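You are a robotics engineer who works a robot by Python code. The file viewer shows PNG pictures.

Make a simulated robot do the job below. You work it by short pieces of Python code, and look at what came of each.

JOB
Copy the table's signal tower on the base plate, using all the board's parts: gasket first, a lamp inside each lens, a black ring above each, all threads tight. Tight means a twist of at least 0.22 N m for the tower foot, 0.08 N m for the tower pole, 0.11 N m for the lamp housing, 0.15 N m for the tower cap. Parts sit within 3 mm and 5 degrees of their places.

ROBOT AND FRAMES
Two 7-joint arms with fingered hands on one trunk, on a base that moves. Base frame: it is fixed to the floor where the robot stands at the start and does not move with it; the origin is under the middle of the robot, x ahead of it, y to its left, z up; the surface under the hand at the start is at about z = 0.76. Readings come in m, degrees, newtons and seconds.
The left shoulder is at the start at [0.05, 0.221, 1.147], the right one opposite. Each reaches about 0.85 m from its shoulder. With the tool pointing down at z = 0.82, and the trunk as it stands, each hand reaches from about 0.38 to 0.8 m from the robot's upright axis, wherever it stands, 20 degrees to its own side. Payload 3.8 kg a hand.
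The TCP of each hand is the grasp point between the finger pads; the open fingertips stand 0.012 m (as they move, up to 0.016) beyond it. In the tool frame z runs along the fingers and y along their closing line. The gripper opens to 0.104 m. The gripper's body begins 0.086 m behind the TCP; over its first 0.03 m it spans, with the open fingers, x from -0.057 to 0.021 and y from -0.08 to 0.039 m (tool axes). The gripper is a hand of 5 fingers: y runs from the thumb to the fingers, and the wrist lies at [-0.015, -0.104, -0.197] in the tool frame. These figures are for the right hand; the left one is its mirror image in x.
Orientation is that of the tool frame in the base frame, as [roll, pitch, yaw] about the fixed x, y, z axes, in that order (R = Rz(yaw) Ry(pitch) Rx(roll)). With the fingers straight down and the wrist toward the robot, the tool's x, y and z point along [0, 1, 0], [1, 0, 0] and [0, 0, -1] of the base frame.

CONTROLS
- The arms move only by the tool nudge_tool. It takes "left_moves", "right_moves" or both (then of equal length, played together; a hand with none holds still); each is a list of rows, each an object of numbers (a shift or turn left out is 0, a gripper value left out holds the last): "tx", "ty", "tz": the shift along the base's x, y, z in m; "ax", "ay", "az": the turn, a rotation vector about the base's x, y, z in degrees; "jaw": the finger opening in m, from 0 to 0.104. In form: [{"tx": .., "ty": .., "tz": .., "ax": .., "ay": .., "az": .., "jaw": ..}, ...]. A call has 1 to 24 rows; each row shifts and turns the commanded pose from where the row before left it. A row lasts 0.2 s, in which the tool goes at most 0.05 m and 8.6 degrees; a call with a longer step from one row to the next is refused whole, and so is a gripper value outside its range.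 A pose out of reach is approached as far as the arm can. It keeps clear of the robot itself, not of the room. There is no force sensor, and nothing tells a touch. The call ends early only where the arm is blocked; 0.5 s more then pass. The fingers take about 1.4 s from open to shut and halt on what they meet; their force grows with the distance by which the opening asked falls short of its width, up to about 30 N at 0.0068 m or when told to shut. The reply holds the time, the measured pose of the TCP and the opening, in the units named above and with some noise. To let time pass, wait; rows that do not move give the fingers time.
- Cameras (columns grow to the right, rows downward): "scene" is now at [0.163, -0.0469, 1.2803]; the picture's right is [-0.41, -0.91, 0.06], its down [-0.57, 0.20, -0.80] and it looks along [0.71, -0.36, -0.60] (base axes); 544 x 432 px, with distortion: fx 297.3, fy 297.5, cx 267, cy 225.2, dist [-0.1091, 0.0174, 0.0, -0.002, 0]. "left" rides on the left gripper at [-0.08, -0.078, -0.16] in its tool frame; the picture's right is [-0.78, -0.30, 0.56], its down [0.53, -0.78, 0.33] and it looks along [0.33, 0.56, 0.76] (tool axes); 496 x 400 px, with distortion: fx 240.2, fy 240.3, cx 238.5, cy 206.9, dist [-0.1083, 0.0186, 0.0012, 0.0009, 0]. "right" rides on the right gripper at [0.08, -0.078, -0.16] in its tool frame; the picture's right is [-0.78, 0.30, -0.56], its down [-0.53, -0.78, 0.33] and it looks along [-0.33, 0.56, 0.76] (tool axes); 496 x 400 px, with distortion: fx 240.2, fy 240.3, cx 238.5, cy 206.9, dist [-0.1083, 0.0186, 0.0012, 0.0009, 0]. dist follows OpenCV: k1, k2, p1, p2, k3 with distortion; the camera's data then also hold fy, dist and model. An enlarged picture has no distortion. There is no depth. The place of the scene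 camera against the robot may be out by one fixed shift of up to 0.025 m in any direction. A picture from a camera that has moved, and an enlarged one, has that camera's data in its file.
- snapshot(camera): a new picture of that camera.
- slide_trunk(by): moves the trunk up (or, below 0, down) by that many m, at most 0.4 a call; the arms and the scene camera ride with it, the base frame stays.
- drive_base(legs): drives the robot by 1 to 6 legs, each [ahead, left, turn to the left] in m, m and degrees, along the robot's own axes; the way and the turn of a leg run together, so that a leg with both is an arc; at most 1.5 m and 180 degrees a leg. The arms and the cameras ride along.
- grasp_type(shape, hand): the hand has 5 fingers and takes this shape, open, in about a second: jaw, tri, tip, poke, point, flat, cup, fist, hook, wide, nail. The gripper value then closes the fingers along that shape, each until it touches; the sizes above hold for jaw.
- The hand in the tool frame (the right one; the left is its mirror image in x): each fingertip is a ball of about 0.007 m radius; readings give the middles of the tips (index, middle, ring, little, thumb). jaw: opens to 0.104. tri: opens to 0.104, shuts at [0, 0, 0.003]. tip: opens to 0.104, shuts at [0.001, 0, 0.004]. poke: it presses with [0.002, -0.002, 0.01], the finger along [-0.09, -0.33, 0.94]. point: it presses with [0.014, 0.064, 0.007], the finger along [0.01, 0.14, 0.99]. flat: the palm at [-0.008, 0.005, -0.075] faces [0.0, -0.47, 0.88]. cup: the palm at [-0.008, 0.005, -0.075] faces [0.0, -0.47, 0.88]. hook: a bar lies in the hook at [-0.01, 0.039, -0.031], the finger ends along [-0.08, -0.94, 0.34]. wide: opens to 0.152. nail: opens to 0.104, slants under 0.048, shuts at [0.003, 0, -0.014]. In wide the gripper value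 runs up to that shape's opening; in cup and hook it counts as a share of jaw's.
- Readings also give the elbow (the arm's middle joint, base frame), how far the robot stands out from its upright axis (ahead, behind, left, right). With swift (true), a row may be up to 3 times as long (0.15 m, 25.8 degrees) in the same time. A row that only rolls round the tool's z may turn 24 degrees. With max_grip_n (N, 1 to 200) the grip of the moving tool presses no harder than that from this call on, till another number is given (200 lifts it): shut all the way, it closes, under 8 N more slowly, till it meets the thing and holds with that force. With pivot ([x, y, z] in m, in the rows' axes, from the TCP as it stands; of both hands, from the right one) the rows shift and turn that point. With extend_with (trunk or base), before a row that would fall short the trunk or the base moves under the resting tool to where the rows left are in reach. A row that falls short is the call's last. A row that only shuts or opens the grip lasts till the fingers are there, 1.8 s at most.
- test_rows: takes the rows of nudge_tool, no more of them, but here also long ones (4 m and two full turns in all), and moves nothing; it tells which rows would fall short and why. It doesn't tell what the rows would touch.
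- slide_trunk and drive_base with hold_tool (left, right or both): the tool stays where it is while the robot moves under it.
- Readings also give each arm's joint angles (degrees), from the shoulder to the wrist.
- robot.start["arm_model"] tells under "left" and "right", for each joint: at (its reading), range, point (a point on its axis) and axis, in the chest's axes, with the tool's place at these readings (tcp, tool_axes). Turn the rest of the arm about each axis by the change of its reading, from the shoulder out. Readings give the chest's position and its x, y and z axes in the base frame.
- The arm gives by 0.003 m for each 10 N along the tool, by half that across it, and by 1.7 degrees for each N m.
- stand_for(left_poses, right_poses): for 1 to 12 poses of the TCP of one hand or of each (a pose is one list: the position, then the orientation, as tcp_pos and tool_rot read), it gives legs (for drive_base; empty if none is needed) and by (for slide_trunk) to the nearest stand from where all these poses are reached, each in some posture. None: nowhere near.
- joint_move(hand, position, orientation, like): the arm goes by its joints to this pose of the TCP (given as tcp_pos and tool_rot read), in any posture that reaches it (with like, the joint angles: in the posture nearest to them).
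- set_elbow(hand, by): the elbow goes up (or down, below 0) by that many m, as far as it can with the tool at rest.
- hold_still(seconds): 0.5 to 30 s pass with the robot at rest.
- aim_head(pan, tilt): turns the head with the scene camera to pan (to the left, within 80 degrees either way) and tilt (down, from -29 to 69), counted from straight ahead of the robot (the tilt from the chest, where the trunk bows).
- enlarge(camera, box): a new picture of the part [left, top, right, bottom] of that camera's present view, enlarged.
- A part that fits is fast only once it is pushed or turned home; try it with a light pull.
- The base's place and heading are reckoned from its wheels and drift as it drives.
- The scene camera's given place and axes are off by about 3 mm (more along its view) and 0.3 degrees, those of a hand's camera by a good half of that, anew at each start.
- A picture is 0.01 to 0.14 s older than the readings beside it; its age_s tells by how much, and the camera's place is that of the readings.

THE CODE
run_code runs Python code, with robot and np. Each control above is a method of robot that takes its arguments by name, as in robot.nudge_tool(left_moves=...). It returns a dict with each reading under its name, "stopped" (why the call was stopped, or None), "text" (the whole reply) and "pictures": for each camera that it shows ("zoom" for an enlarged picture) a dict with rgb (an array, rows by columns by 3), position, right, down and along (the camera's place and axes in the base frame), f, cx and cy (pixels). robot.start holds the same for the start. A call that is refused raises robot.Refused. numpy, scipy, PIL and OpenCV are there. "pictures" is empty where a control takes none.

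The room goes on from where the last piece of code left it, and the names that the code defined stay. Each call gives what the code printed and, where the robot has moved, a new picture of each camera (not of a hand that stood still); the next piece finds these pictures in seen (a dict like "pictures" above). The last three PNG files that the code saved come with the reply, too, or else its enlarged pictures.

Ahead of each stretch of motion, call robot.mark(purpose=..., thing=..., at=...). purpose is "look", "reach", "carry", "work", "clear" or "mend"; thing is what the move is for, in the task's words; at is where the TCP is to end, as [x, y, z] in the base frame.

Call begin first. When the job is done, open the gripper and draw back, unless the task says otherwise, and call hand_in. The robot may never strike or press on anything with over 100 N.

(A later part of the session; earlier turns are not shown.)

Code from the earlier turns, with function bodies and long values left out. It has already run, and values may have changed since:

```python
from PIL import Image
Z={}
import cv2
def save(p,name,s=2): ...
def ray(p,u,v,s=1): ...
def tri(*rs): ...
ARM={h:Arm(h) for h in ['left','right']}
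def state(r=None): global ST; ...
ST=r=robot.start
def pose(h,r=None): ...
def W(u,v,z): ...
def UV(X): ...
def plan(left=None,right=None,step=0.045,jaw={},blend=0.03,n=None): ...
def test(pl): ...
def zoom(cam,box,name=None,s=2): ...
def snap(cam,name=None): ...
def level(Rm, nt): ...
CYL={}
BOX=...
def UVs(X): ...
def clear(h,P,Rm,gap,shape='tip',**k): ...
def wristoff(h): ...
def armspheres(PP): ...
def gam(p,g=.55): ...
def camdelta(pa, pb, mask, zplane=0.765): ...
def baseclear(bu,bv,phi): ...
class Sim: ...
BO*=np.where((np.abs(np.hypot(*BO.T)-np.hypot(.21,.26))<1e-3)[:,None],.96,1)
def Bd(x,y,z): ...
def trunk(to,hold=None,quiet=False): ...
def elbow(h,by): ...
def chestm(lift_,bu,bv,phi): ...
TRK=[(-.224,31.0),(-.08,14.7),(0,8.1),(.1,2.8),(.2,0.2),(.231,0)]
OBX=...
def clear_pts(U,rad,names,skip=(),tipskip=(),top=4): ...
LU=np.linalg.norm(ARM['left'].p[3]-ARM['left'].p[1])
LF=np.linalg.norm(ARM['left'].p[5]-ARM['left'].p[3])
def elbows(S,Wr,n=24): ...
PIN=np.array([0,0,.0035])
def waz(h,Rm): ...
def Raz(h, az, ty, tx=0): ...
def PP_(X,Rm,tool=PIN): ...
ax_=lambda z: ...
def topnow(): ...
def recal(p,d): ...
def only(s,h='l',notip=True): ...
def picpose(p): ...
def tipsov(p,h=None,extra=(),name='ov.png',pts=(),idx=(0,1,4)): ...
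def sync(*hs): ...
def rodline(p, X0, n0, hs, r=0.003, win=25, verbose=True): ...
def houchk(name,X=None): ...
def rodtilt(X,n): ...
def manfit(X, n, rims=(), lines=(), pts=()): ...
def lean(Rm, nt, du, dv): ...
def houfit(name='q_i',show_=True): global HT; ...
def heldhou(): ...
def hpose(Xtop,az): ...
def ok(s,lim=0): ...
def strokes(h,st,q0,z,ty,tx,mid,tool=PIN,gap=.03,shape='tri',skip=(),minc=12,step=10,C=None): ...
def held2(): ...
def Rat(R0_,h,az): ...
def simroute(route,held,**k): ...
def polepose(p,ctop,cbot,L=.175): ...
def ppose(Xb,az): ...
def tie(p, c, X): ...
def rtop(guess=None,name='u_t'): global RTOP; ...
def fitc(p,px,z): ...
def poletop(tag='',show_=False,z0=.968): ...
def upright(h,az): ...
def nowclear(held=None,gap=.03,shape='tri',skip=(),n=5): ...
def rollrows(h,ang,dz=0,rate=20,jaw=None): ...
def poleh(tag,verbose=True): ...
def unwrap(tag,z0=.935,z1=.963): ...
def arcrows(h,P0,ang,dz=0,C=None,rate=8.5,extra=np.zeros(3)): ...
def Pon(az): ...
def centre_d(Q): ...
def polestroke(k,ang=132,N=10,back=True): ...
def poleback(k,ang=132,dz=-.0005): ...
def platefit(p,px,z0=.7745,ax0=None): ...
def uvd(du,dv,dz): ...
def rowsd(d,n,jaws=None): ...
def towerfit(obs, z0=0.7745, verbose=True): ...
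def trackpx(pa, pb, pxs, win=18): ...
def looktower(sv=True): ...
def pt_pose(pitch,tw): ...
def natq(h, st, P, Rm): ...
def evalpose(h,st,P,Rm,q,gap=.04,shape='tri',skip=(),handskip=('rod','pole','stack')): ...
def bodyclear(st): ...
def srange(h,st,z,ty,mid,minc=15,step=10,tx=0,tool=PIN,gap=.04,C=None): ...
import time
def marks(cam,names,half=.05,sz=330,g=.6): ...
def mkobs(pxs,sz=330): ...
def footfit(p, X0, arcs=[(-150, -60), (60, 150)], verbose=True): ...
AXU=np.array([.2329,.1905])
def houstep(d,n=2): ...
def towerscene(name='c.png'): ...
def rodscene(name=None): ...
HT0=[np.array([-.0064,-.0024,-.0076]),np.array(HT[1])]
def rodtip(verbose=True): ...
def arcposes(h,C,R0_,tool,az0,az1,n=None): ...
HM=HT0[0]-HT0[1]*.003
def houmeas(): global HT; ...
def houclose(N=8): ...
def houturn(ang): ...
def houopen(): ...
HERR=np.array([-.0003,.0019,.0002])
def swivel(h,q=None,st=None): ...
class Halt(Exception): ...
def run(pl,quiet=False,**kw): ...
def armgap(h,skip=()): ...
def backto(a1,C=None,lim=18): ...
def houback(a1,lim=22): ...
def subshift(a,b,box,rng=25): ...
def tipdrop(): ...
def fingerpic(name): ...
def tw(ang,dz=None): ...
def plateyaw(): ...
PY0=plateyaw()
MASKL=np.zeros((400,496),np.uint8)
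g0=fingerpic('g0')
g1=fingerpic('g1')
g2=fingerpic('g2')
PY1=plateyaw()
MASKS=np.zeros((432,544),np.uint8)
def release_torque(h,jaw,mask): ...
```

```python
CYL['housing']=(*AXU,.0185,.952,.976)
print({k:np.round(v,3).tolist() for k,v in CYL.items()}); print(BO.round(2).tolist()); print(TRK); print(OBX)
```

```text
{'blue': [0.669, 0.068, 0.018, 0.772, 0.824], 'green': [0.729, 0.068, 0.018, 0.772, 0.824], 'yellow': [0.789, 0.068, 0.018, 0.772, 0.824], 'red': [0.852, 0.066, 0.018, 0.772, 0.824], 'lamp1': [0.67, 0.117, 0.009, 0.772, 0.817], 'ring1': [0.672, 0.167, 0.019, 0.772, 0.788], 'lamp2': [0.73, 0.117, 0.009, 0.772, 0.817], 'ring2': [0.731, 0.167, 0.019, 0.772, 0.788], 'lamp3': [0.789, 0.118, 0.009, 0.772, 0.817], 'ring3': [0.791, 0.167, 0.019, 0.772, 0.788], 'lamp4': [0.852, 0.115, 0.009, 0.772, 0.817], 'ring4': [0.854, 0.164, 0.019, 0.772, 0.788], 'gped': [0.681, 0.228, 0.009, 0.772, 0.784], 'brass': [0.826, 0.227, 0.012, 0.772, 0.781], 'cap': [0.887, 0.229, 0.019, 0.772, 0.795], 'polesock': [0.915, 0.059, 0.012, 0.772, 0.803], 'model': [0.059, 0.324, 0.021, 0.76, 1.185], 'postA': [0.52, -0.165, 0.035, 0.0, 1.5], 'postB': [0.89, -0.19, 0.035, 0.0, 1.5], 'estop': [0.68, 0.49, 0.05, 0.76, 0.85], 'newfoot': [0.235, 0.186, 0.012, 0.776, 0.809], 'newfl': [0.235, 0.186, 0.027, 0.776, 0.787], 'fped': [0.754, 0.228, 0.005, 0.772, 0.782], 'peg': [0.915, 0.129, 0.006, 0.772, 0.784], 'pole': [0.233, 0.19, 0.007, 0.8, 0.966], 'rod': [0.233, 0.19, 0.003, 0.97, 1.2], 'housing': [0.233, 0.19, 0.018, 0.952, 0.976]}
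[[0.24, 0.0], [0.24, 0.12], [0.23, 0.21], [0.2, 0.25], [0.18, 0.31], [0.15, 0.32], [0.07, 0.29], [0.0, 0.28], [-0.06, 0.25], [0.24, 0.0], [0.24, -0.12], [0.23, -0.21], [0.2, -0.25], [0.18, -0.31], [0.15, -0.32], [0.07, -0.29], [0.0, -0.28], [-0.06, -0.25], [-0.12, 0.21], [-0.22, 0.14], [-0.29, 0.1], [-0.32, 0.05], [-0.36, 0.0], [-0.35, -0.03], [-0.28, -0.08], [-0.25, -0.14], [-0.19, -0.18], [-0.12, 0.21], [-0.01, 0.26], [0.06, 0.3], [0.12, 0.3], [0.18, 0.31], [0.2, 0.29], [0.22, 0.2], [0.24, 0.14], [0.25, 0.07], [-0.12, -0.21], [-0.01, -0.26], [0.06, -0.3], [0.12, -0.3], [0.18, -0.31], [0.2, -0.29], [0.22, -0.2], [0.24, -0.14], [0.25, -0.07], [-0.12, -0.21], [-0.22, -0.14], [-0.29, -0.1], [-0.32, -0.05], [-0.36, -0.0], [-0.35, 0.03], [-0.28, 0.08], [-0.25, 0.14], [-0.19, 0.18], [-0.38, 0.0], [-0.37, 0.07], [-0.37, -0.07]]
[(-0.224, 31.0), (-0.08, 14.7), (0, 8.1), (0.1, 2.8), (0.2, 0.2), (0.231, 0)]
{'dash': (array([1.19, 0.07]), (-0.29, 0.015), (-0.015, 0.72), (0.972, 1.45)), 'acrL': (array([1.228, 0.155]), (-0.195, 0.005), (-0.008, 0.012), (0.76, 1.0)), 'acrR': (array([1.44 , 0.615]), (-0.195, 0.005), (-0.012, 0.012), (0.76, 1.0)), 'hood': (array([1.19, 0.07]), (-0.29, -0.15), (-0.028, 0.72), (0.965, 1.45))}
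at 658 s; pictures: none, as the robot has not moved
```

```python
A_=ARM['left']; p_,r_,PP_0,AA_=A_.fk(np.array(ST['left_joint angles']),True)
A7={}
for h in ARM:
    p_,r_,PPx,AAx=ARM[h].fk(np.array(ST[h+'_joint angles']),True); a7=r_.T@AAx[6]; a7*=np.sign(a7[2]); A7[h]=a7; f=(PPx[5]-PPx[3])/np.linalg.norm(PPx[5]-PPx[3])
    print(h,a7.round(3),np.degrees(np.arccos(f@(r_@a7))).round(1),ST[h+'_joint angles'][5],(r_.T@(PPx[5]-p_)).round(4),LU,LF)
def shoulder(h,st): Pc,Rc=chestm(*st); return Pc+Rc@ARM[h].p[1]
def armok(h,S,P,Rm,skip=(),n=16,q6max=112):
    Wr=P+Rm@wristoff(h); D=np.linalg.norm(Wr-S)
    if D>.621 or D<.25: return (-999,'reach','%.3f'%D),None
    best=((-998,'q6',''),None); a=Rm@A7[h]
    for E in elbows(S,Wr,n):
        f=(Wr-E)/np.linalg.norm(Wr-E)
        if np.degrees(np.arccos(f@a))>q6max: continue
        PPx=np.zeros((7,3));PPx[1]=S;PPx[3]=E;PPx[5]=Wr; Xa,rad,names=armspheres(PPx); ca=clear_pts(UVs(Xa[1:]),rad[1:],names[1:],skip=skip,top=1)[0]
        if ca>best[0]: best=(ca,UV(E).round(2))
    return best
sts=[]
for lf in (-.224,-.18,-.13):
    for phi in range(10,80,8):
        for bv in np.arange(-.18,.16,.03):
            for bu in np.arange(-.12,-.40,-.01):
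                if baseclear(bu,bv,phi)[0]>=22:
                    st=(lf,round(bu,3),round(bv,3),phi); c=bodyclear(st)
                    if c[0]>5: sts.append((st,c,UV(shoulder('left',st)).round(3)))
                    break
print(len(sts))
for o in sorted(sts,key=lambda o:np.linalg.norm(o[2]-[.79,.12,.88]))[:25]: print(o,np.linalg.norm(o[2]-[.79,.12,.88]).round(3))
```

```text
left [-0.     0.602  0.799] 81.5 -84.3 [ 0.015  -0.1044 -0.1972] 0.29354955288673157 0.32932685891071806
right [-0.     0.602  0.799] 59.1 -64.1 [-0.015  -0.1045 -0.1972] 0.29354955288673157 0.32932685891071806
173
((-0.224, np.float64(-0.25), np.float64(-0.09), 42), (27.4, 'cab', 'base'), array([ 0.011, -0.152,  0.869])) 0.825
((-0.224, np.float64(-0.27), np.float64(-0.06), 42), (26.3, 'cab', 'base'), array([-0.009, -0.122,  0.869])) 0.835
((-0.224, np.float64(-0.29), np.float64(-0.06), 50), (11.2, 'table', 'shl'), array([-0.022, -0.085,  0.869])) 0.838
((-0.224, np.float64(-0.24), np.float64(-0.09), 34), (23.5, 'screen', 'head'), array([ 0.01 , -0.188,  0.869])) 0.839
((-0.224, np.float64(-0.29), np.float64(-0.03), 42), (17.4, 'table', 'shl'), array([-0.029, -0.092,  0.869])) 0.846
((-0.224, np.float64(-0.26), np.float64(-0.06), 34), (28.7, 'cab', 'base'), array([-0.01 , -0.158,  0.869])) 0.847
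((-0.224, np.float64(-0.27), np.float64(-0.03), 34), (23.8, 'cab', 'base'), array([-0.02 , -0.128,  0.869])) 0.847
((-0.18, np.float64(-0.27), np.float64(-0.06), 42), (20.6, 'screen', 'head'), array([-0.024, -0.136,  0.928])) 0.855
((-0.18, np.float64(-0.29), np.float64(-0.06), 50), (27.7, 'cab', 'base'), array([-0.036, -0.101,  0.928])) 0.856
((-0.224, np.float64(-0.29), np.float64(0.0), 34), (24.1, 'table', 'shl'), array([-0.04 , -0.098,  0.869])) 0.858
((-0.224, np.float64(-0.3), np.float64(0.03), 34), (8.1, 'table', 'shl'), array([-0.05 , -0.068,  0.869])) 0.861
((-0.18, np.float64(-0.31), np.float64(-0.06), 58), (24.1, 'wall', 'base'), array([-0.052, -0.065,  0.928])) 0.863
((-0.224, np.float64(-0.26), np.float64(-0.03), 26), (23.8, 'cab', 'base'), array([-0.026, -0.162,  0.869])) 0.863
((-0.224, np.float64(-0.27), np.float64(0.0), 26), (23.2, 'cab', 'base'), array([-0.036, -0.132,  0.869])) 0.864
((-0.224, np.float64(-0.25), np.float64(-0.06), 26), (23.1, 'screen', 'head'), array([-0.016, -0.192,  0.869])) 0.864
((-0.224, np.float64(-0.28), np.float64(0.03), 26), (22.7, 'cab', 'base'), array([-0.046, -0.102,  0.869])) 0.865
((-0.18, np.float64(-0.29), np.float64(-0.03), 42), (27.3, 'cab', 'base'), array([-0.044, -0.106,  0.928])) 0.865
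((-0.224, np.float64(-0.29), np.float64(0.06), 26), (13.0, 'table', 'shl'), array([-0.056, -0.072,  0.869])) 0.868
((-0.18, np.float64(-0.27), np.float64(-0.03), 34), (23.8, 'cab', 'base'), array([-0.037, -0.139,  0.928])) 0.868
((-0.18, np.float64(-0.31), np.float64(-0.03), 50), (26.0, 'cab', 'base'), array([-0.056, -0.071,  0.928])) 0.869
((-0.224, np.float64(-0.33), np.float64(0.15), 34), (6.6, 'table', 'shl'), array([-0.08 ,  0.052,  0.869])) 0.873
((-0.224, np.float64(-0.34), np.float64(-0.03), 58), (7.5, 'table', 'shl'), array([-0.072, -0.018,  0.869])) 0.873
((-0.224, np.float64(-0.33), np.float64(0.12), 34), (6.6, 'table', 'shl'), array([-0.08 ,  0.022,  0.869])) 0.876
((-0.18, np.float64(-0.31), np.float64(0.0), 42), (29.9, 'cab', 'base'), array([-0.064, -0.076,  0.928])) 0.878
((-0.224, np.float64(-0.28), np.float64(0.09), 18), (18.5, 'table', 'shl'), array([-0.067, -0.073,  0.869])) 0.879
at 658 s; pictures: none, as the robot has not moved
```

```python
def stancesfor(side,h,minb=22,lifts=(-.224,-.16,-.08)):
    out=[]
    for lf in lifts:
        if side=='A': G=[(phi,bv,np.arange(-.12,-.42,-.01),'u') for phi in range(-80,81,10) for bv in np.arange(-.15,.3,.04)]
        if side=='C': G=[(phi,bv,np.arange(1.6,1.92,.01),'u') for phi in range(-270,-69,10) for bv in np.arange(-.15,.3,.04)]
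        if side=='B': G=[(phi,bu,np.arange(1.19,1.36,.01),'v') for phi in range(-160,-19,10) for bu in np.arange(.4,1.2,.08)]
        for phi,c,rg,k in G:
            for x in rg:
                b=(x,c) if k=='u' else (c,x)
                if baseclear(*b,phi)[0]>=minb+(25 if side=='B' else 0):
                    st=(lf,round(float(b[0]),3),round(float(b[1]),3),phi); cc=bodyclear(st)
                    if cc[0]>12: out.append((st,shoulder(h,st)))
                    break
    return out
t0=time.time(); STS={}
for side in 'ABC':
    L=stancesfor(side,'left'); STS[side,'left']=L; STS[side,'right']=[(st,shoulder('right',st)) for st,_ in L]; print(side,len(L),time.time()-t0)
for side in 'ABC':
    for h in ARM:
        for nm,X in (('col3',W(.79,.117,.9)),):
            b=sorted(STS[side,h],key=lambda o:np.linalg.norm(o[1]-X))[:3]; print(side,h,[(o[0],UV(o[1]).round(2).tolist(),round(float(np.linalg.norm(o[1]-X)),3)) for o in b])
```

```text
A 286 9.719953775405884
B 438 14.459851503372192
C 402 30.71688175201416
A left [((-0.224, -0.23, -0.11, 40), [0.03, -0.18, 0.87], 0.818), ((-0.224, -0.28, -0.07, 50), [-0.01, -0.1, 0.87], 0.831), ((-0.224, -0.26, -0.07, 40), [-0.0, -0.14, 0.87], 0.833)]
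A right [((-0.224, -0.31, 0.01, -80), [-0.07, -0.1, 0.87], 0.884), ((-0.224, -0.32, 0.05, -80), [-0.08, -0.06, 0.87], 0.885), ((-0.224, -0.36, 0.21, -60), [-0.09, 0.19, 0.87], 0.886)]
B left [((-0.224, 0.96, 1.27, -70), [0.8, 1.05, 0.87], 0.935), ((-0.224, 0.88, 1.27, -70), [0.72, 1.05, 0.87], 0.937), ((-0.224, 1.04, 1.27, -70), [0.88, 1.05, 0.87], 0.939)]
B right [((-0.224, 0.64, 1.27, -110), [0.8, 1.05, 0.87], 0.935), ((-0.224, 0.72, 1.27, -110), [0.88, 1.05, 0.87], 0.938), ((-0.224, 0.64, 1.3, -120), [0.76, 1.06, 0.87], 0.942)]
C left [((-0.224, 1.86, 0.09, -130), [1.59, 0.12, 0.87], 0.803), ((-0.224, 1.86, 0.13, -130), [1.59, 0.16, 0.87], 0.804), ((-0.224, 1.86, 0.05, -130), [1.59, 0.08, 0.87], 0.804)]
C right [((-0.224, 1.79, 0.09, -200), [1.57, -0.07, 0.87], 0.803), ((-0.224, 1.86, 0.13, -230), [1.59, 0.1, 0.87], 0.803), ((-0.224, 1.86, 0.17, -230), [1.59, 0.14, 0.87], 0.804)]
at 658 s; pictures: none, as the robot has not moved
```

```python
X,n=houmeas(); P,Rm=pose('left'); az=waz('left',Rm); C=X+Rm@HERR; Rv=level(Rm,HT0[1])
def udir(az): return uvd(np.cos(np.radians(az)),np.sin(np.radians(az)),0)
wl=arcposes('left',C,Rv,HM+HERR,az,-165,n=6)
R1=Rat(Rv,'left',-172)
wl+=[PP_(C+udir(-128)*.03+[0,0,.005],R1,HM+HERR),PP_(C+udir(-135)*.075+[0,0,.005],Rat(Rv,'left',-175),HM+HERR),(W(.09,.14,.92),Raz('left',-170,28)),(Bd(.30,.19,.86),Raz('left',-160,25))]
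wr=[(Bd(.31,-.2,.86),Raz('right',-170,25))]
s=Sim(gap=.06,shape='tri').arms('ret',left=wl,right=wr,blend=.02); s.rep(7)
s.trunk('up',.2); s.rep(5)
for w in [(-.385,.33,60),(-.345,.52,90),(-.335,1.15,90),(.05,1.47,0),(.75,1.45,-20)]:
    s.drive('d',*w); print(w); s.rep(4)
```

```text
t 658.3 score 14 top [-4.5 -1.1 -6.1] rel tilt 30.7 -3.1 lean [0.5 0.1] tip heights [ -8.4 -16.5  -8.8] rod px [ 0.2 -7.5  0.6  0.6  1.1  1.2]
  err 0.0252 [(2.5, 'self', 'l', '', 'ret'), (10.1, 'housing', 'l', 'tip', 'ret'), (10.3, 'self', 'r', '', 'ret'), (22.0, 'pole', 'l', 'tip', 'ret'), (24.8, 'rod', 'l', 'palm', 'ret'), (48.5, 'screen', 'l', 'upper', 'ret'), (59.6, 'cab', '', 'base', 'ret')]
   left [-38.  21. -16. 144. -28. -68.  87.] el uv [-0.33 -0.1   1.  ] body [-0.13  0.32]
   right [-40.   3.   3. 144.   6. -56.  37.] el uv [-0.58  0.4   1.  ] body [-0.15 -0.24]
  err 0.0001 [(3.2, 'self', 'l', '', 'up'), (10.3, 'self', 'r', '', 'up'), (59.6, 'cab', '', 'base', 'up'), (62.3, 'screen', 'l', 'shoulder', 'up'), (90.3, 'bench', 'r', 'elbow', 'up')]
   left [-37.  21. -16. 141. -26. -69.  86.] el uv [-0.33 -0.1   1.12] body [-0.13  0.32]
   right [-39.   3.   3. 141.   6. -58.  37.] el uv [-0.58  0.4   1.11] body [-0.15 -0.24]
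(-0.385, 0.33, 60)
  err 0.0000 [(-14.7, 'model', 'l', 'index', 'd'), (5.6, 'self', 'l', '', 'd'), (10.3, 'self', 'r', '', 'd'), (23.6, 'turn', 'l', 'index', 'd')]
   left [-37.  21. -16. 141. -26. -69.  86.] el uv [-0.18  0.06  1.12] body [-0.13  0.32]
   right [-39.   3.   3. 141.   6. -58.  37.] el uv [-0.67  0.32  1.11] body [-0.15 -0.24]
(-0.345, 0.52, 90)
  err 0.0000 [(5.6, 'self', 'l', '', 'd'), (9.3, 'model', 'l', 'elbow', 'd'), (10.3, 'self', 'r', '', 'd'), (26.8, 'cab', '', 'base', 'd')]
   left [-37.  21. -16. 141. -26. -69.  86.] el uv [-0.03  0.39  1.12] body [-0.13  0.32]
   right [-39.   3.   3. 141.   6. -58.  37.] el uv [-0.58  0.37  1.11] body [-0.15 -0.24]
(-0.335, 1.15, 90)
  err 0.0000 [(5.6, 'self', 'l', '', 'd'), (10.3, 'self', 'r', '', 'd'), (37.9, 'model', 'l', 'elbow', 'd'), (42.1, 'cab', '', 'base', 'd')]
   left [-37.  21. -16. 141. -26. -69.  86.] el uv [-0.02  1.02  1.12] body [-0.13  0.32]
   right [-39.   3.   3. 141.   6. -58.  37.] el uv [-0.57  1.    1.11] body [-0.15 -0.24]
(0.05, 1.47, 0)
  err 0.0000 [(5.6, 'self', 'l', '', 'd'), (10.3, 'self', 'r', '', 'd'), (105.9, 'bench', '', 'base', 'd'), (121.0, 'vise', 'r', 'palm', 'd')]
   left [-37.  21. -16. 141. -26. -69.  86.] el uv [-0.08  1.15  1.12] body [-0.13  0.32]
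   right [-39.   3.   3. 141.   6. -58.  37.] el uv [-0.1   1.71  1.11] body [-0.15 -0.24]
(0.75, 1.45, -20)
  err 0.0000 [(5.6, 'self', 'l', '', 'd'), (10.3, 'self', 'r', '', 'd'), (168.5, 'cab', '', 'base', 'd'), (248.5, 'turn', 'l', 'elbow', 'd')]
   left [-37.  21. -16. 141. -26. -69.  86.] el uv [0.52 1.2  1.12] body [-0.13  0.32]
   right [-39.   3.   3. 141.   6. -58.  37.] el uv [0.69 1.73 1.11] body [-0.15 -0.24]
at 658 s; pictures: 1784_zoom.png
```

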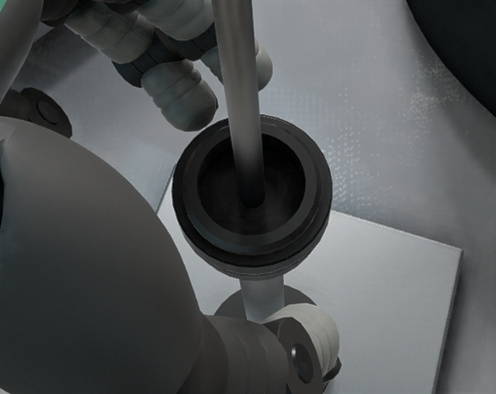

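```python
def travel(s,h,z=.93,ty=25,x=.29,y=.13):
    sg=1 if h=='left' else -1; return (s.B(x,sg*y,z),Raz(h,s.st[3]+180+sg*25,ty))
s=Sim(gap=.05,shape='tri')
wl=arcposes('left',C,Rv,HM+HERR,az,-165,n=6)+[PP_(C+udir(-128)*.03+[0,0,.005],R1,HM+HERR),PP_(C+udir(-135)*.075+[0,0,.005],Rat(Rv,'left',-175),HM+HERR),(W(.08,.16,.89),Raz('left',-160,28)),travel(s,'left',.815)]
wr=[travel(s,'right',.815)]
s.arms('ret',left=wl,right=wr,blend=.02); s.rep(7)
s.trunk('up',.2); s.elbow('el','left',-.05); s.rep(5); print(swivel('left',s.q['left'],s.st),swivel('right',s.q['right'],s.st))
for w in [(-.40,.33,60),(-.365,.52,90),(-.35,1.15,90),(.05,1.47,0)]:
    s.drive('d',*w); print(w); s.rep(5)
```

```text
err 0.0080 [(3.0, 'self', 'r', '', 'ret'), (5.2, 'housing', 'l', 'tip', 'ret'), (17.1, 'pole', 'l', 'tip', 'ret'), (19.1, 'self', 'l', '', 'ret'), (20.7, 'rod', 'l', 'tip', 'ret'), (40.6, 'table', 'l', 'tip', 'ret'), (48.5, 'screen', 'l', 'upper', 'ret')]
   left [-38.  28. -15. 139.  -8. -49.  63.] el uv [-0.31 -0.13  1.02] body [-0.13  0.35]
   right [-43.   6.  -8. 139.  -0. -48.  35.] el uv [-0.59  0.4   1.01] body [-0.16 -0.25]
  err 0.0001 [(3.4, 'self', 'r', '', 'up'), (7.1, 'self', 'l', '', 'el'), (50.7, 'model', 'l', 'index', 'up'), (58.2, 'table', 'l', 'tip', 'up'), (59.6, 'cab', '', 'base', 'up')]
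   left [-42.   8.  -9. 136.  -0. -50.  38.] el uv [-0.38 -0.06  1.12] body [-0.16  0.26]
   right [-42.   6.  -8. 136.   1. -50.  35.] el uv [-0.59  0.4   1.12] body [-0.16 -0.25]
(0.3, 0.274) (-2.3, 0.274)
(-0.4, 0.33, 60)
  err 0.0000 [(4.1, 'self', 'r', '', 'd'), (6.4, 'self', 'l', '', 'd'), (20.8, 'model', 'l', 'middle', 'd'), (42.0, 'cab', '', 'base', 'd'), (56.0, 'turn', 'l', 'index', 'd')]
   left [-42.   8.  -9. 136.  -0. -50.  38.] el uv [-0.26  0.06  1.12] body [-0.16  0.26]
   right [-42.   6.  -8. 136.   1. -50.  35.] el uv [-0.69  0.31  1.12] body [-0.16 -0.25]
(-0.365, 0.52, 90)
  err 0.0000 [(4.1, 'self', 'r', '', 'd'), (6.4, 'self', 'l', '', 'd'), (44.3, 'cab', '', 'base', 'd'), (62.0, 'bench', '', 'base', 'd'), (80.5, 'model', 'l', 'elbow', 'd')]
   left [-42.   8.  -9. 136.  -0. -50.  38.] el uv [-0.11  0.36  1.12] body [-0.16  0.26]
   right [-42.   6.  -8. 136.   1. -50.  35.] el uv [-0.61  0.36  1.12] body [-0.16 -0.25]
(-0.35, 1.15, 90)
  err 0.0000 [(4.1, 'self', 'r', '', 'd'), (6.4, 'self', 'l', '', 'd'), (59.3, 'cab', '', 'base', 'd'), (62.7, 'bench', '', 'base', 'd'), (87.8, 'model', 'l', 'elbow', 'd')]
   left [-42.   8.  -9. 136.  -0. -50.  38.] el uv [-0.09  0.99  1.12] body [-0.16  0.26]
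   right [-42.   6.  -8. 136.   1. -50.  35.] el uv [-0.6   0.99  1.12] body [-0.16 -0.25]
(0.05, 1.47, 0)
  err 0.0000 [(4.1, 'self', 'r', '', 'd'), (6.4, 'self', 'l', '', 'd'), (91.5, 'bench', '', 'base', 'd'), (162.6, 'bench', 'r', 'little', 'd'), (174.8, 'benchtop', 'r', 'elbow', 'd')]
   left [-42.   8.  -9. 136.  -0. -50.  38.] el uv [-0.11  1.21  1.12] body [-0.16  0.26]
   right [-42.   6.  -8. 136.   1. -50.  35.] el uv [-0.11  1.72  1.12] body [-0.16 -0.25]
at 658 s; pictures: none, as the robot has not moved
```

```python
s=Sim(gap=.064,shape='tri'); wl[-1]=travel(s,'left',.815,x=.285); wr=[travel(s,'right',.815,x=.285)]
robot.mark(purpose='clear',thing='lamp housing',at=wl[-1][0].round(3).tolist())
pl=plan(left=wl,right=wr,step=.045,blend=.02,jaw={'left':.064})
for r_ in pl['left_moves'][-4:]: r_['jaw']=.04
print(len(pl['left_moves']),test(pl)[:200]); run(pl); r=trunk(.2,quiet=True); print(swivel('left'),swivel('right')); nowclear()
```

```text
19 left hand would fall short: row 13, 14, 16 (row 13: joint 4 at its end (1 is at the shoulder); short by 0.019 m and 3.0 degrees; another posture of the arm reaches the last pose; with extend_with the 
left uvz [0.1236 0.1509 0.9288] rot [-178.5, 29.3, 90.8] gap 0.0618 q [-19.8, 16.7, 4.2, 143.8, -6.2, -81.8, 76.7] elbow [-0.2662 -0.0547  0.9612]
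right uvz [-0.1424  0.5379  0.8329] rot [180.0, -24.8, 7.3] gap 0.0395 q [-41.3, 13.5, -1.1, 140.6, 3.4, -51.4, 45.2] elbow [-0.6039  0.4402  1.0074]
t 661.4 base uv [-0.3428  0.2461] hd -58.6 chest [0.0952, 0.1807, 1.2324] pitch 3.7 trunk [-0.302, 0.154] out [0.425, 0.373, 0.37, 0.347] stopped None
(19.8, 0.278) (8.0, 0.276)
[(56.3, 'screen', 'l', 'fore'), (59.6, 'cab', '', 'base'), (85.7, 'rod', 'l', 'index'), (95.9, 'model', 'l', 'cam'), (96.8, 'housing', 'l', 'tip')]
at 663 s; pictures: scene, right, left
```

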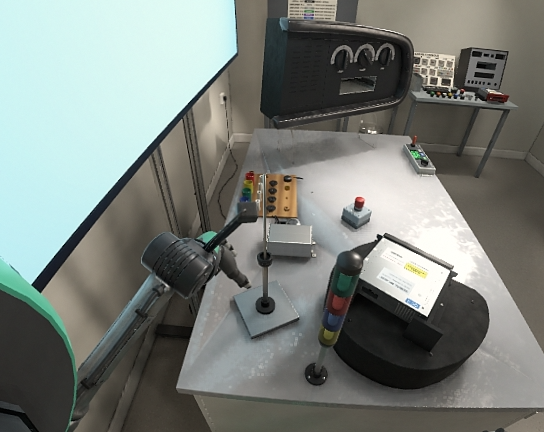

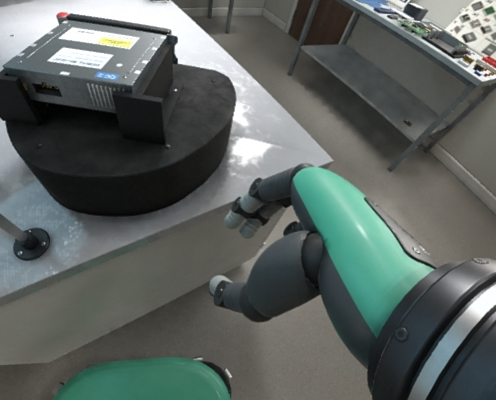

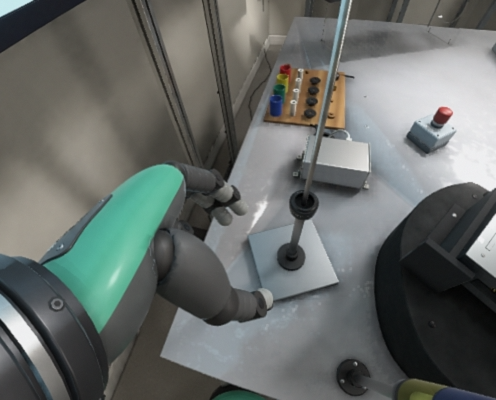

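```python
HELD={}
def mv(left=None,right=None,jaw={},step=.045,blend=.04,lim=12,skip=(),gap=.05,shape='tri',quiet=True,dry=False,jawat=None,tips=True):
    wps={h:w for h,w in (('left',left),('right',right)) if w}
    s=Sim(held=HELD,gap=gap,shape=shape,skip=skip).arms('mv',blend=blend,**wps)
    L=sorted((v[0],k[0],k[1],v[1]) for k,v in s.worst.items() if k[0]!='self' and k[1] in [h[0] for h in wps] and (tips or v[1]!='tip'))
    pl=plan(**wps,step=step,blend=blend,jaw=jaw)
    for (h,f),j in (jawat or {}).items():
        rows=pl[h+'_moves']
        for r_ in rows[min(int(f*len(rows)),len(rows)-1):]: r_['jaw']=float(j)
    t=test(pl); print('rows',len(next(iter(pl.values()))),'clear',L[:3],'err %.4f'%s.err,'' if t.startswith('every') else t[:400])
    if dry: return s
    if L[0][0]<lim or not t.startswith('every'): raise Halt('not run')
    r=run(pl,quiet=quiet)
    for h in wps: print('  ',h,UV(r[h+'_tcp_pos']),'q',r[h+'_joint angles'],'swivel',swivel(h),armgap(h))
    return r
s=Sim(); mv(left=[(W(.07,.19,.99),Raz('left',-150,26)),travel(s,'left',.93,x=.285)],right=[travel(s,'right',.93,x=.285)],jaw={'left':.04})
if swivel('left')[0]>8: elbow('left',-.05)
print(swivel('left')); simroute([(-.425,.31,58),(-.365,.52,90),(-.35,1.15,90),(.05,1.47,0)],{})
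pp=gam(zoom('scene',[385,120,455,185],'pend'),.6); save(pp,'a.png')
```

```text
rows 8 clear [(53.5, 'screen', 'l', 'fore'), (55.0, 'model', 'l', 'index'), (84.6, 'rod', 'l', 'index')] err 0.0000 
   left [-0.031   0.2477  0.9332] q [-38.3, 26.7, -16.2, 135.5, -7.1, -49.6, 62.4] swivel (18.7, 0.273) [(65.2, 'screen', 'shoulder'), (182.0, 'model', 'wr')]
   right [-0.1403  0.4821  0.9345] q [-42.3, 11.6, -9.1, 135.6, -0.2, -48.3, 41.8] swivel (4.5, 0.273) [(176.2, 'bench', 'elbow'), (177.8, 'benchtop', 'elbow')]
left [-40.7, 18.0, -12.7, 135.6, -4.4, -48.9, 51.5] [-0.3516 -0.0963  1.1257] None
(9.4, 0.273)
(-0.425, 0.31, 58) [(38.7, 'model', 'l', 'index'), (54.2, 'cab', '', 'base'), (74.1, 'turn', 'l', 'index')]
(-0.365, 0.52, 90) [(37.8, 'model', 'l', 'elbow'), (51.7, 'cab', '', 'base'), (62.0, 'bench', '', 'base')]
(-0.35, 1.15, 90) [(49.9, 'model', 'l', 'elbow'), (59.3, 'cab', '', 'base'), (62.7, 'bench', '', 'base')]
(0.05, 1.47, 0) [(91.5, 'bench', '', 'base'), (146.5, 'benchtop', 'r', 'elbow'), (154.0, 'turn', 'l', 'elbow')]
at 667 s; pictures: scene, right, left, pend.png, a.png
```

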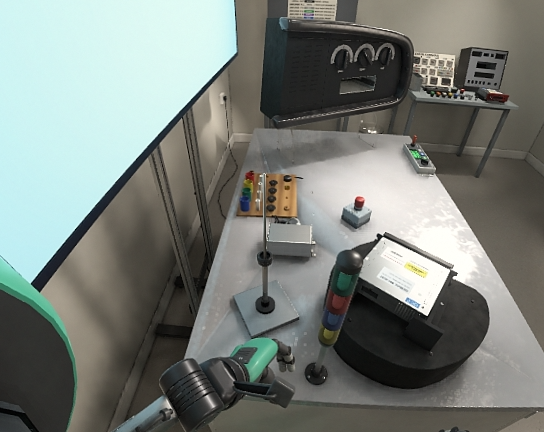

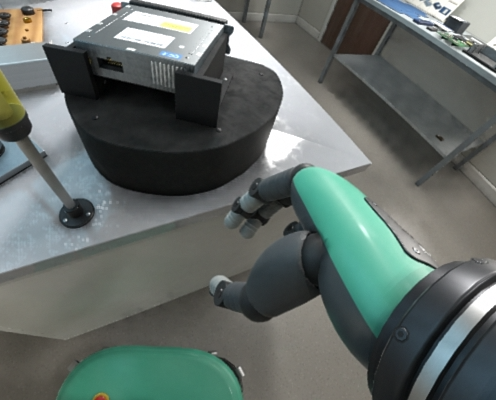

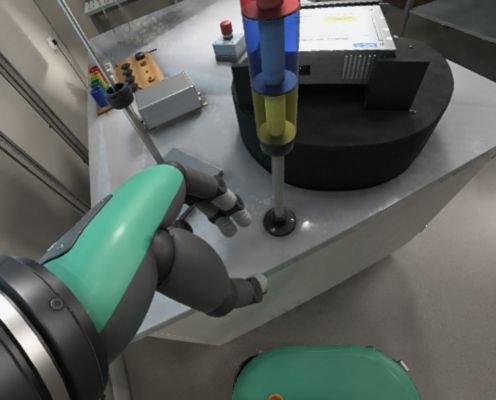

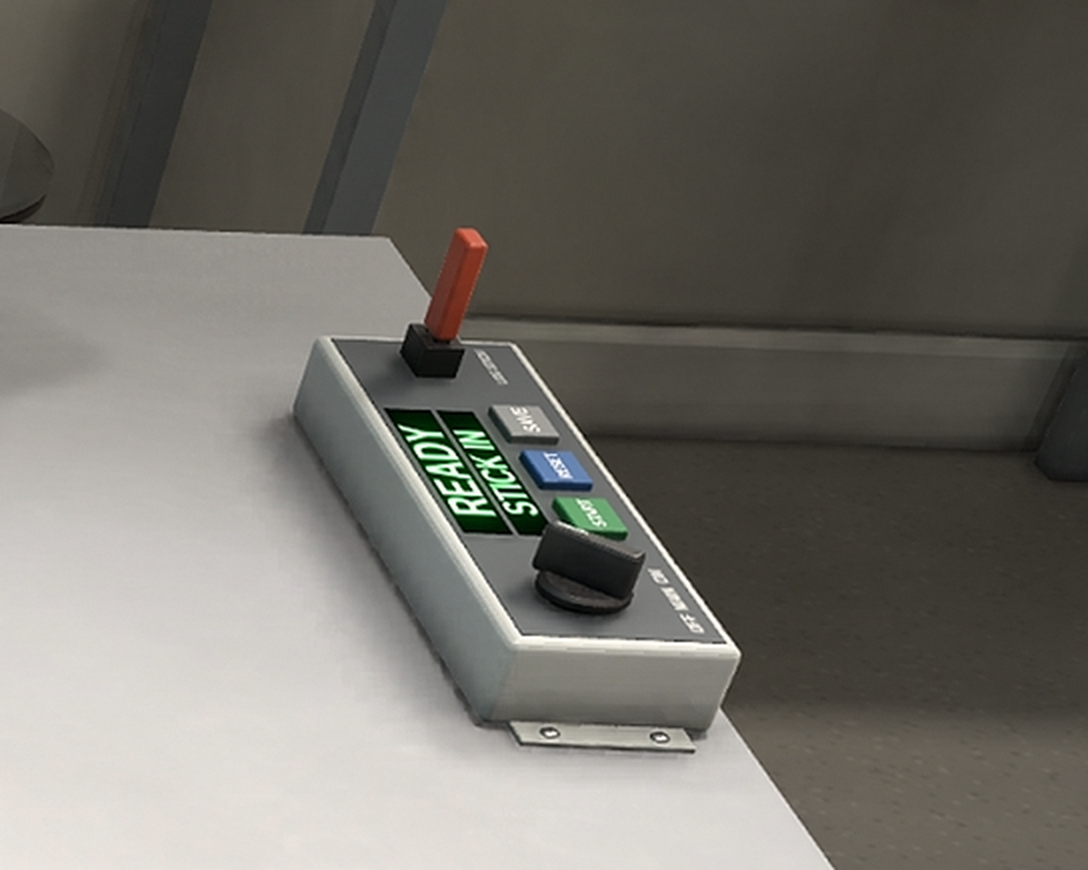

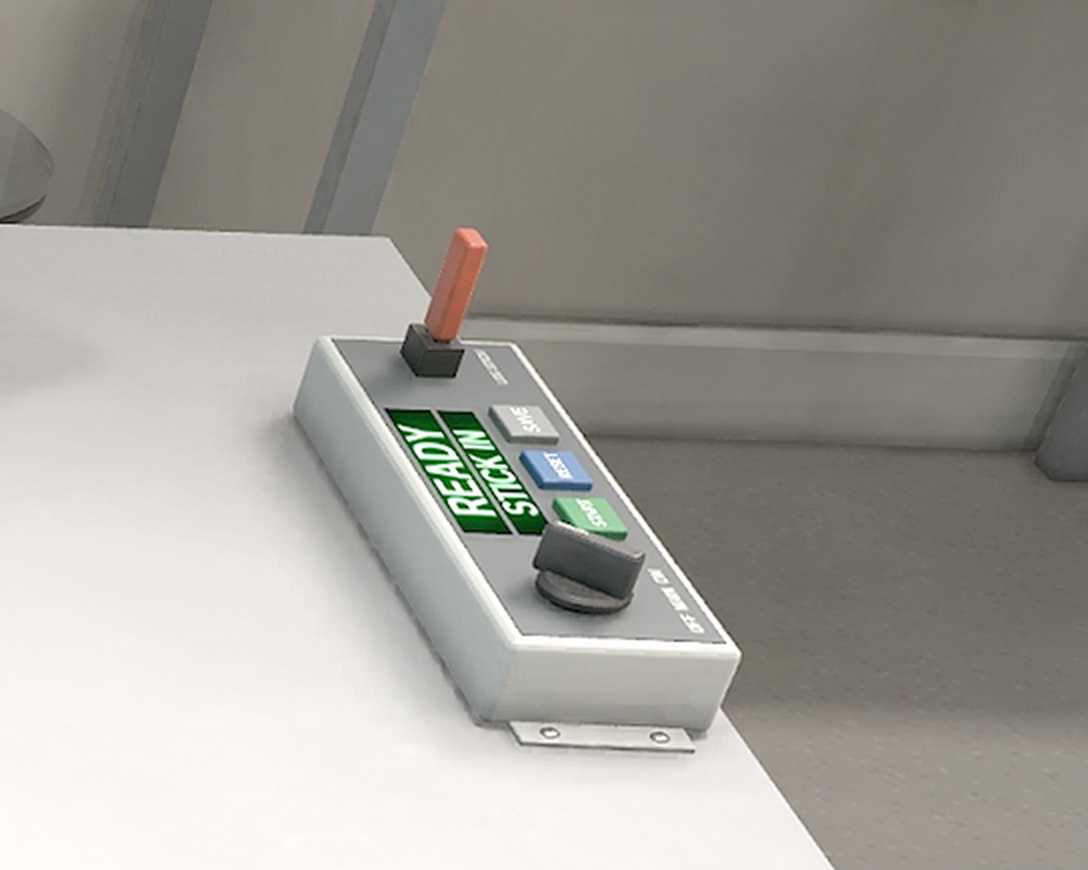

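```python
p=Z['pend']
def onz2(p,c,z): o,d=ray(p,*c,2); return o+d*(z-o[2])/d[2]
B0=[onz2(p,c,.76) for c in [(478,722),(708,735),(295,412)]]; print([UV(b) for b in B0])
up=np.array([0,0,1.]); T0=tri(ray(p,517,643,2),(B0[0],up))[0]; print('top',UV(T0))
Sb=onz2(p,(432,362),T0[2]); print('stick',UV(Sb),UV(tri(ray(p,470,232,2),(Sb,up))[0])); Kb=onz2(p,(585,590),T0[2]); print('knob',UV(Kb),UV(tri(ray(p,595,535,2),(Kb,up))[0]))
pe=gam(zoom('scene',[325,185,385,235],'est'),.6); save(pe,'a.png')
pb=gam(zoom('scene',[255,165,315,215],'brd'),.6); save(pb,'b.png')
```

```text
[array([1.0426, 0.8459, 0.76  ]), array([1.0402, 0.9296, 0.76  ]), array([1.3102, 0.848 , 0.76  ])]
top [1.042  0.8472 0.7945]
stick [1.289  0.889  0.7945] [1.2895 0.8878 0.8513]
knob [1.0862 0.8874 0.7945] [1.0871 0.8857 0.8166]
at 667 s; pictures: a.png, brd.png, b.png
```

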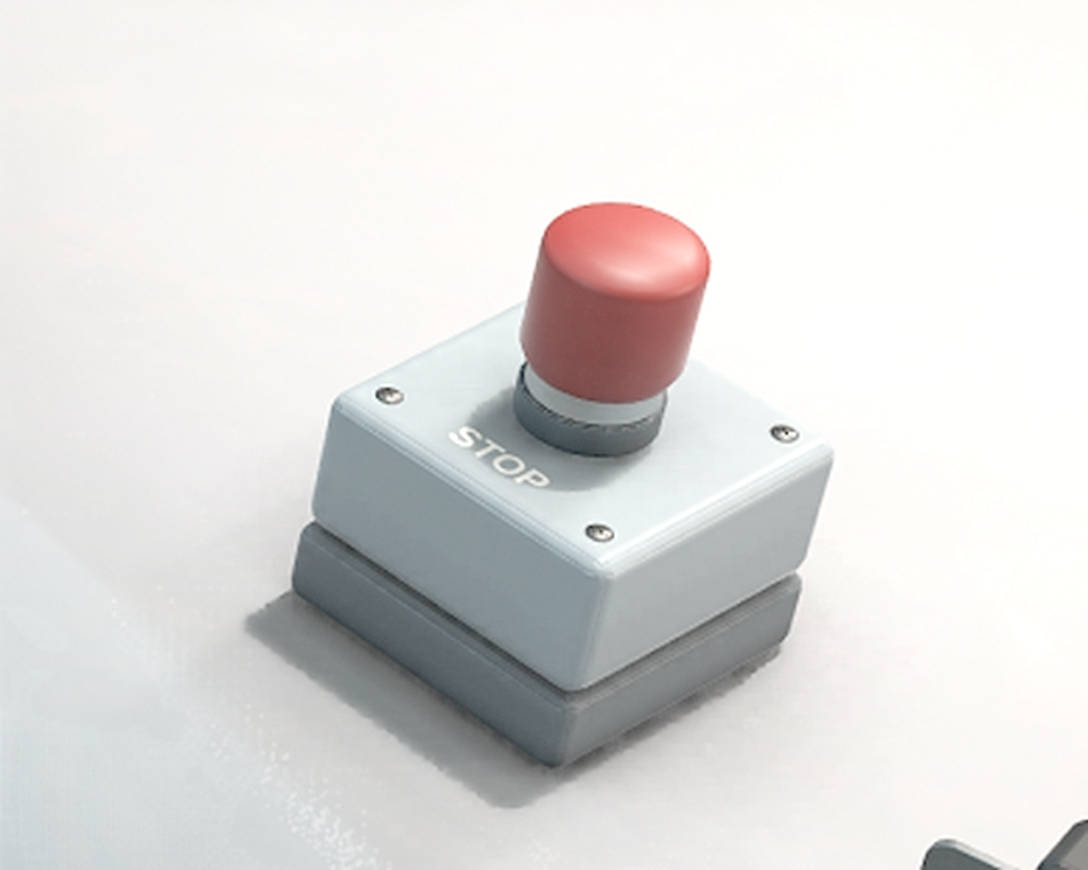

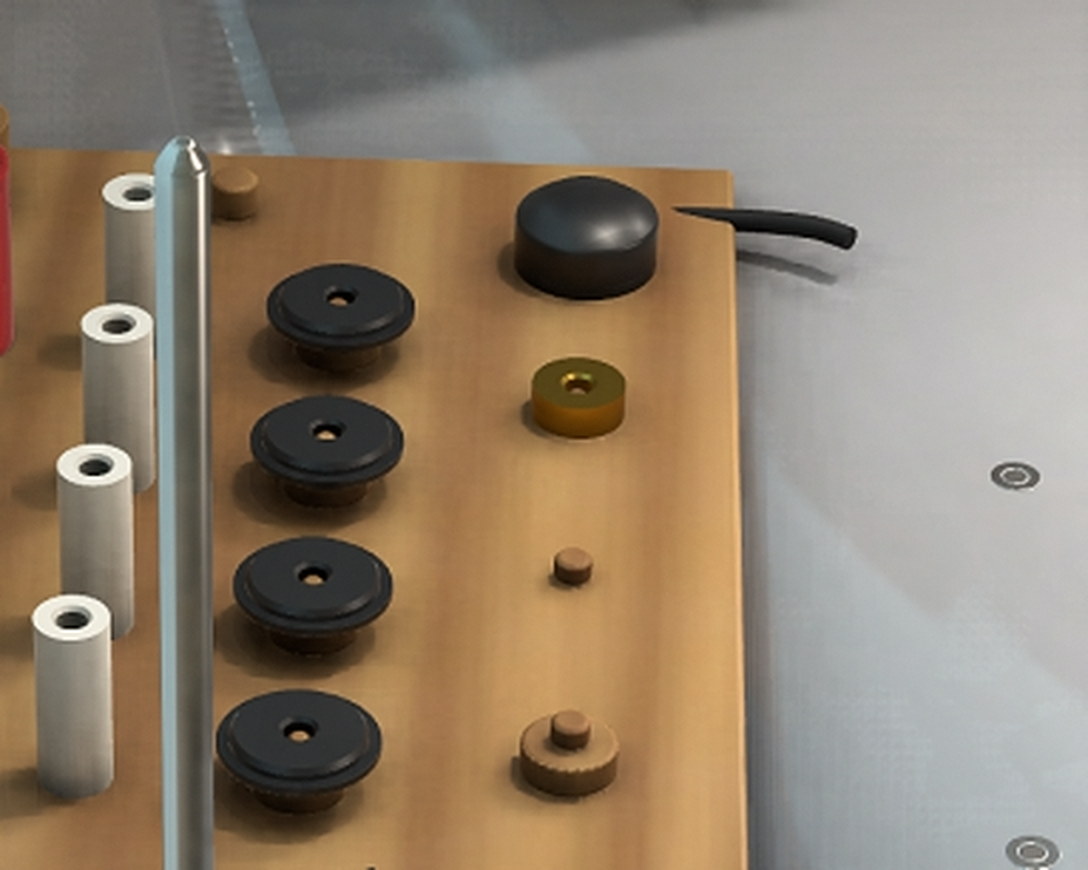

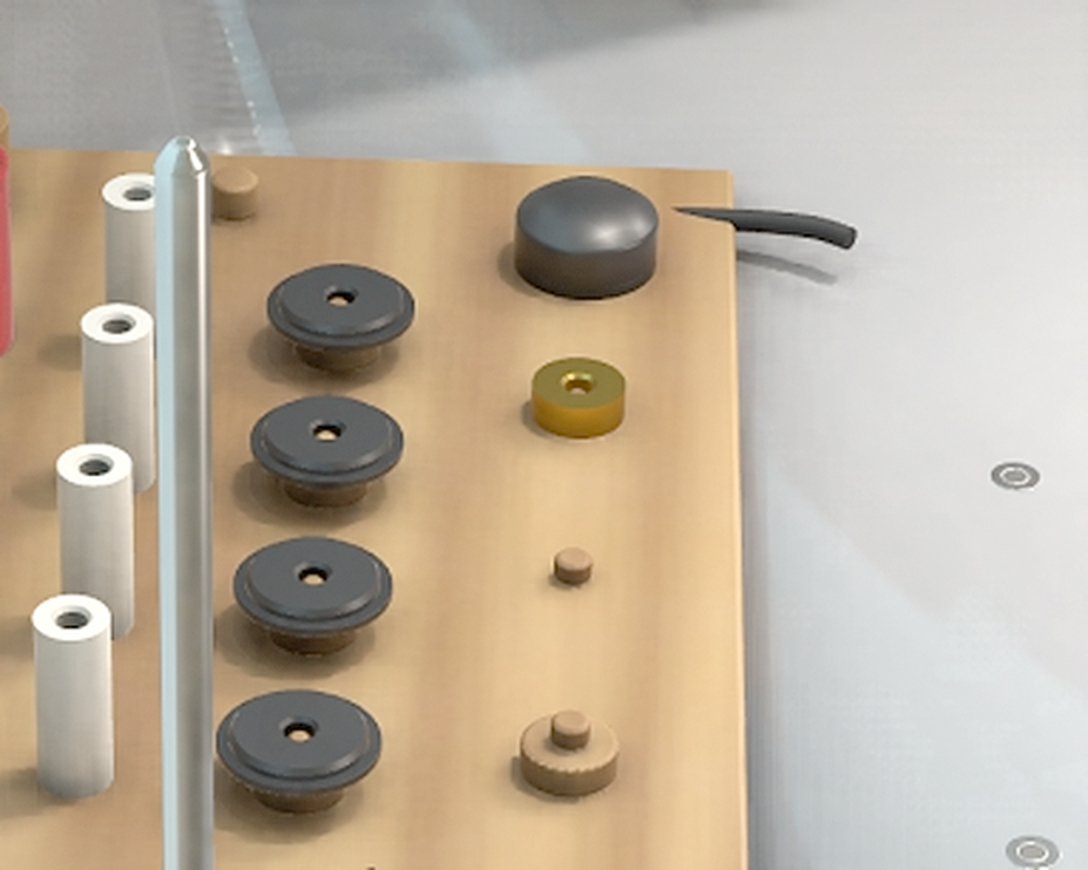

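```python
p=Z['est']; B0=[onz2(p,c,.76) for c in [(558,768),(293,590),(790,640)]]; print([UV(b) for b in B0]); c0=(B0[1]+B0[2])/2; print(UV(c0),UV(tri(ray(p,625,245,2),(c0,up))[0]),UV(tri(ray(p,607,568,2),(B0[0],up))[0]))
BOX['panel']=((1.03,1.32),(.843,.933),(.76,.82)); CYL['stick']=(1.289,.888,.01,.79,.853)
cu=UV(c0); CYL['estop']=(cu[0],cu[1],.056,.76,.815); CYL['estopb']=(cu[0],cu[1],.02,.76,.86)
def grasps(h,name,C,gap,shape,azs,tys,txs=(0,),tool=PIN,minc=2,skip=()):
    out=[]
    for az in azs:
        for ty in tys:
            for tx in txs:
                P,Rm=PP_(C,Raz(h,az,ty,tx),tool); ch=clear(h,P,Rm,gap,shape,skip=tuple(skip),tipskip=('board',name),top=3)
                if ch[0][0]>=minc: out.append((az,ty,tx,P,Rm,ch))
    return out
def bestst(h,G,sts,top=6,skip=(),dmax=.617,cap=25):
    out=[]
    for az,ty,tx,P,Rm,ch in G:
        Wr=P+Rm@wristoff(h)
        for st,S in sts:
            D=np.linalg.norm(Wr-S)
            if D>dmax: continue
            ca,E=armok(h,S,P,Rm,skip=skip,n=8)
            if ca[0]>0: out.append((min(ch[0][0],cap,ca[0]),az,ty,tx,round(float(D),3),st,ch[:2],ca,E))
    out.sort(key=lambda o:(-o[0],o[2]))
    for o in out[:top]: print('  ',o)
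    return out
def bsts(h,clr=.03):
    out=[]
    for phi in range(-160,-19,10):
        for bv in np.arange(1.19,1.36,.005):
            if baseclear(.9,bv,phi)[0]>=clr*1e3: break
        S0=UV(shoulder(h,(-.224,0,bv,phi)))
        for su in (.76,.80,.84,.88,.92):
            st=(-.224,round(float(su-S0[0]),3),round(float(bv),3),phi)
            if bodyclear(st)[0]>10: out.append((st,shoulder(h,st)))
    return out
for h in ARM: print(h,[(st[3],UV(S)[1].round(3)) for st,S in bsts(h) if abs(UV(S)[0]-.84)<.001])
```

```text
[array([0.6018, 0.4863, 0.76  ]), array([0.6579, 0.4362, 0.76  ]), array([0.6498, 0.5429, 0.76  ])]
[0.6538 0.4896 0.76  ] [0.654 0.489 0.859] [0.6018 0.486  0.8144]
left [(-160, np.float64(1.471)), (-80, np.float64(1.036)), (-60, np.float64(1.037)), (-50, np.float64(1.041)), (-40, np.float64(1.047)), (-30, np.float64(1.052)), (-20, np.float64(1.055))]
right [(-160, np.float64(1.055)), (-150, np.float64(1.052)), (-140, np.float64(1.048)), (-130, np.float64(1.041)), (-120, np.float64(1.037)), (-90, np.float64(1.062)), (-60, np.float64(1.258)), (-50, np.float64(1.325)), (-40, np.float64(1.386)), (-30, np.float64(1.435)), (-20, np.float64(1.47))]
at 667 s; pictures: none, as the robot has not moved
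```

```python
CYL['brass']=(.8265,.2265,.0115,.772,.783); CYL['cap']=(.886,.2295,.0185,.772,.795)
SB={h:bsts(h,.018) for h in ARM}; print({h:min(UV(S)[1] for st,S in SB[h]) for h in ARM})
for h in ARM:
    print(h,'brass tip'); G=grasps(h,'brass',W(.8265,.2265,.7805),.036,'tip',range(60,121,5),(35,40,45,50,55,-45,-55),(0,8)); print(len(G)); bestst(h,G,SB[h],top=5)
```

```text
{'left': np.float64(1.0309334279945224), 'right': np.float64(1.03106198551646)}
left brass tip
89
   (7.8, 75, 45, 8, 0.616, (-0.224, 0.951, 1.29, -50), [(7.8, 'board', 'ring'), (9.3, 'table', 'tip')], (74.1, 'table', 'upper'), array([0.88, 0.74, 0.93]))
   (7.3, 80, 45, 8, 0.615, (-0.224, 0.871, 1.29, -50), [(7.3, 'board', 'little'), (9.3, 'table', 'tip')], (74.6, 'table', 'upper'), array([0.83, 0.75, 0.93]))
   (7.3, 80, 45, 8, 0.613, (-0.224, 0.911, 1.29, -50), [(7.3, 'board', 'little'), (9.3, 'table', 'tip')], (76.1, 'table', 'upper'), array([0.85, 0.75, 0.94]))
   (7.3, 80, 45, 8, 0.613, (-0.224, 0.951, 1.29, -50), [(7.3, 'board', 'little'), (9.3, 'table', 'tip')], (76.1, 'table', 'upper'), array([0.87, 0.75, 0.94]))
   (7.3, 80, 45, 8, 0.616, (-0.224, 0.991, 1.29, -50), [(7.3, 'board', 'little'), (9.3, 'table', 'tip')], (74.6, 'table', 'upper'), array([0.89, 0.74, 0.93]))
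right brass tip
52
   (6.7, 75, -55, 8, 0.617, (-0.224, 0.815, 1.3, -140), [(6.7, 'board', 'thumb'), (8.7, 'table', 'cam')], (73.9, 'table', 'upper'), array([0.86, 0.74, 0.92]))
   (6.7, 75, -55, 8, 0.616, (-0.224, 0.855, 1.3, -140), [(6.7, 'board', 'thumb'), (8.7, 'table', 'cam')], (74.6, 'table', 'upper'), array([0.88, 0.74, 0.93]))
   (6.7, 75, -55, 8, 0.615, (-0.224, 0.769, 1.29, -130), [(6.7, 'board', 'thumb'), (8.7, 'table', 'cam')], (74.6, 'table', 'upper'), array([0.86, 0.74, 0.93]))
   (6.7, 75, -55, 8, 0.614, (-0.224, 0.809, 1.29, -130), [(6.7, 'board', 'thumb'), (8.7, 'table', 'cam')], (75.2, 'table', 'upper'), array([0.88, 0.74, 0.93]))
   (6.7, 75, -55, 8, 0.616, (-0.224, 0.849, 1.29, -130), [(6.7, 'board', 'thumb'), (8.7, 'table', 'cam')], (74.2, 'table', 'upper'), array([0.9 , 0.74, 0.93]))
at 667 s; pictures: none, as the robot has not moved
```

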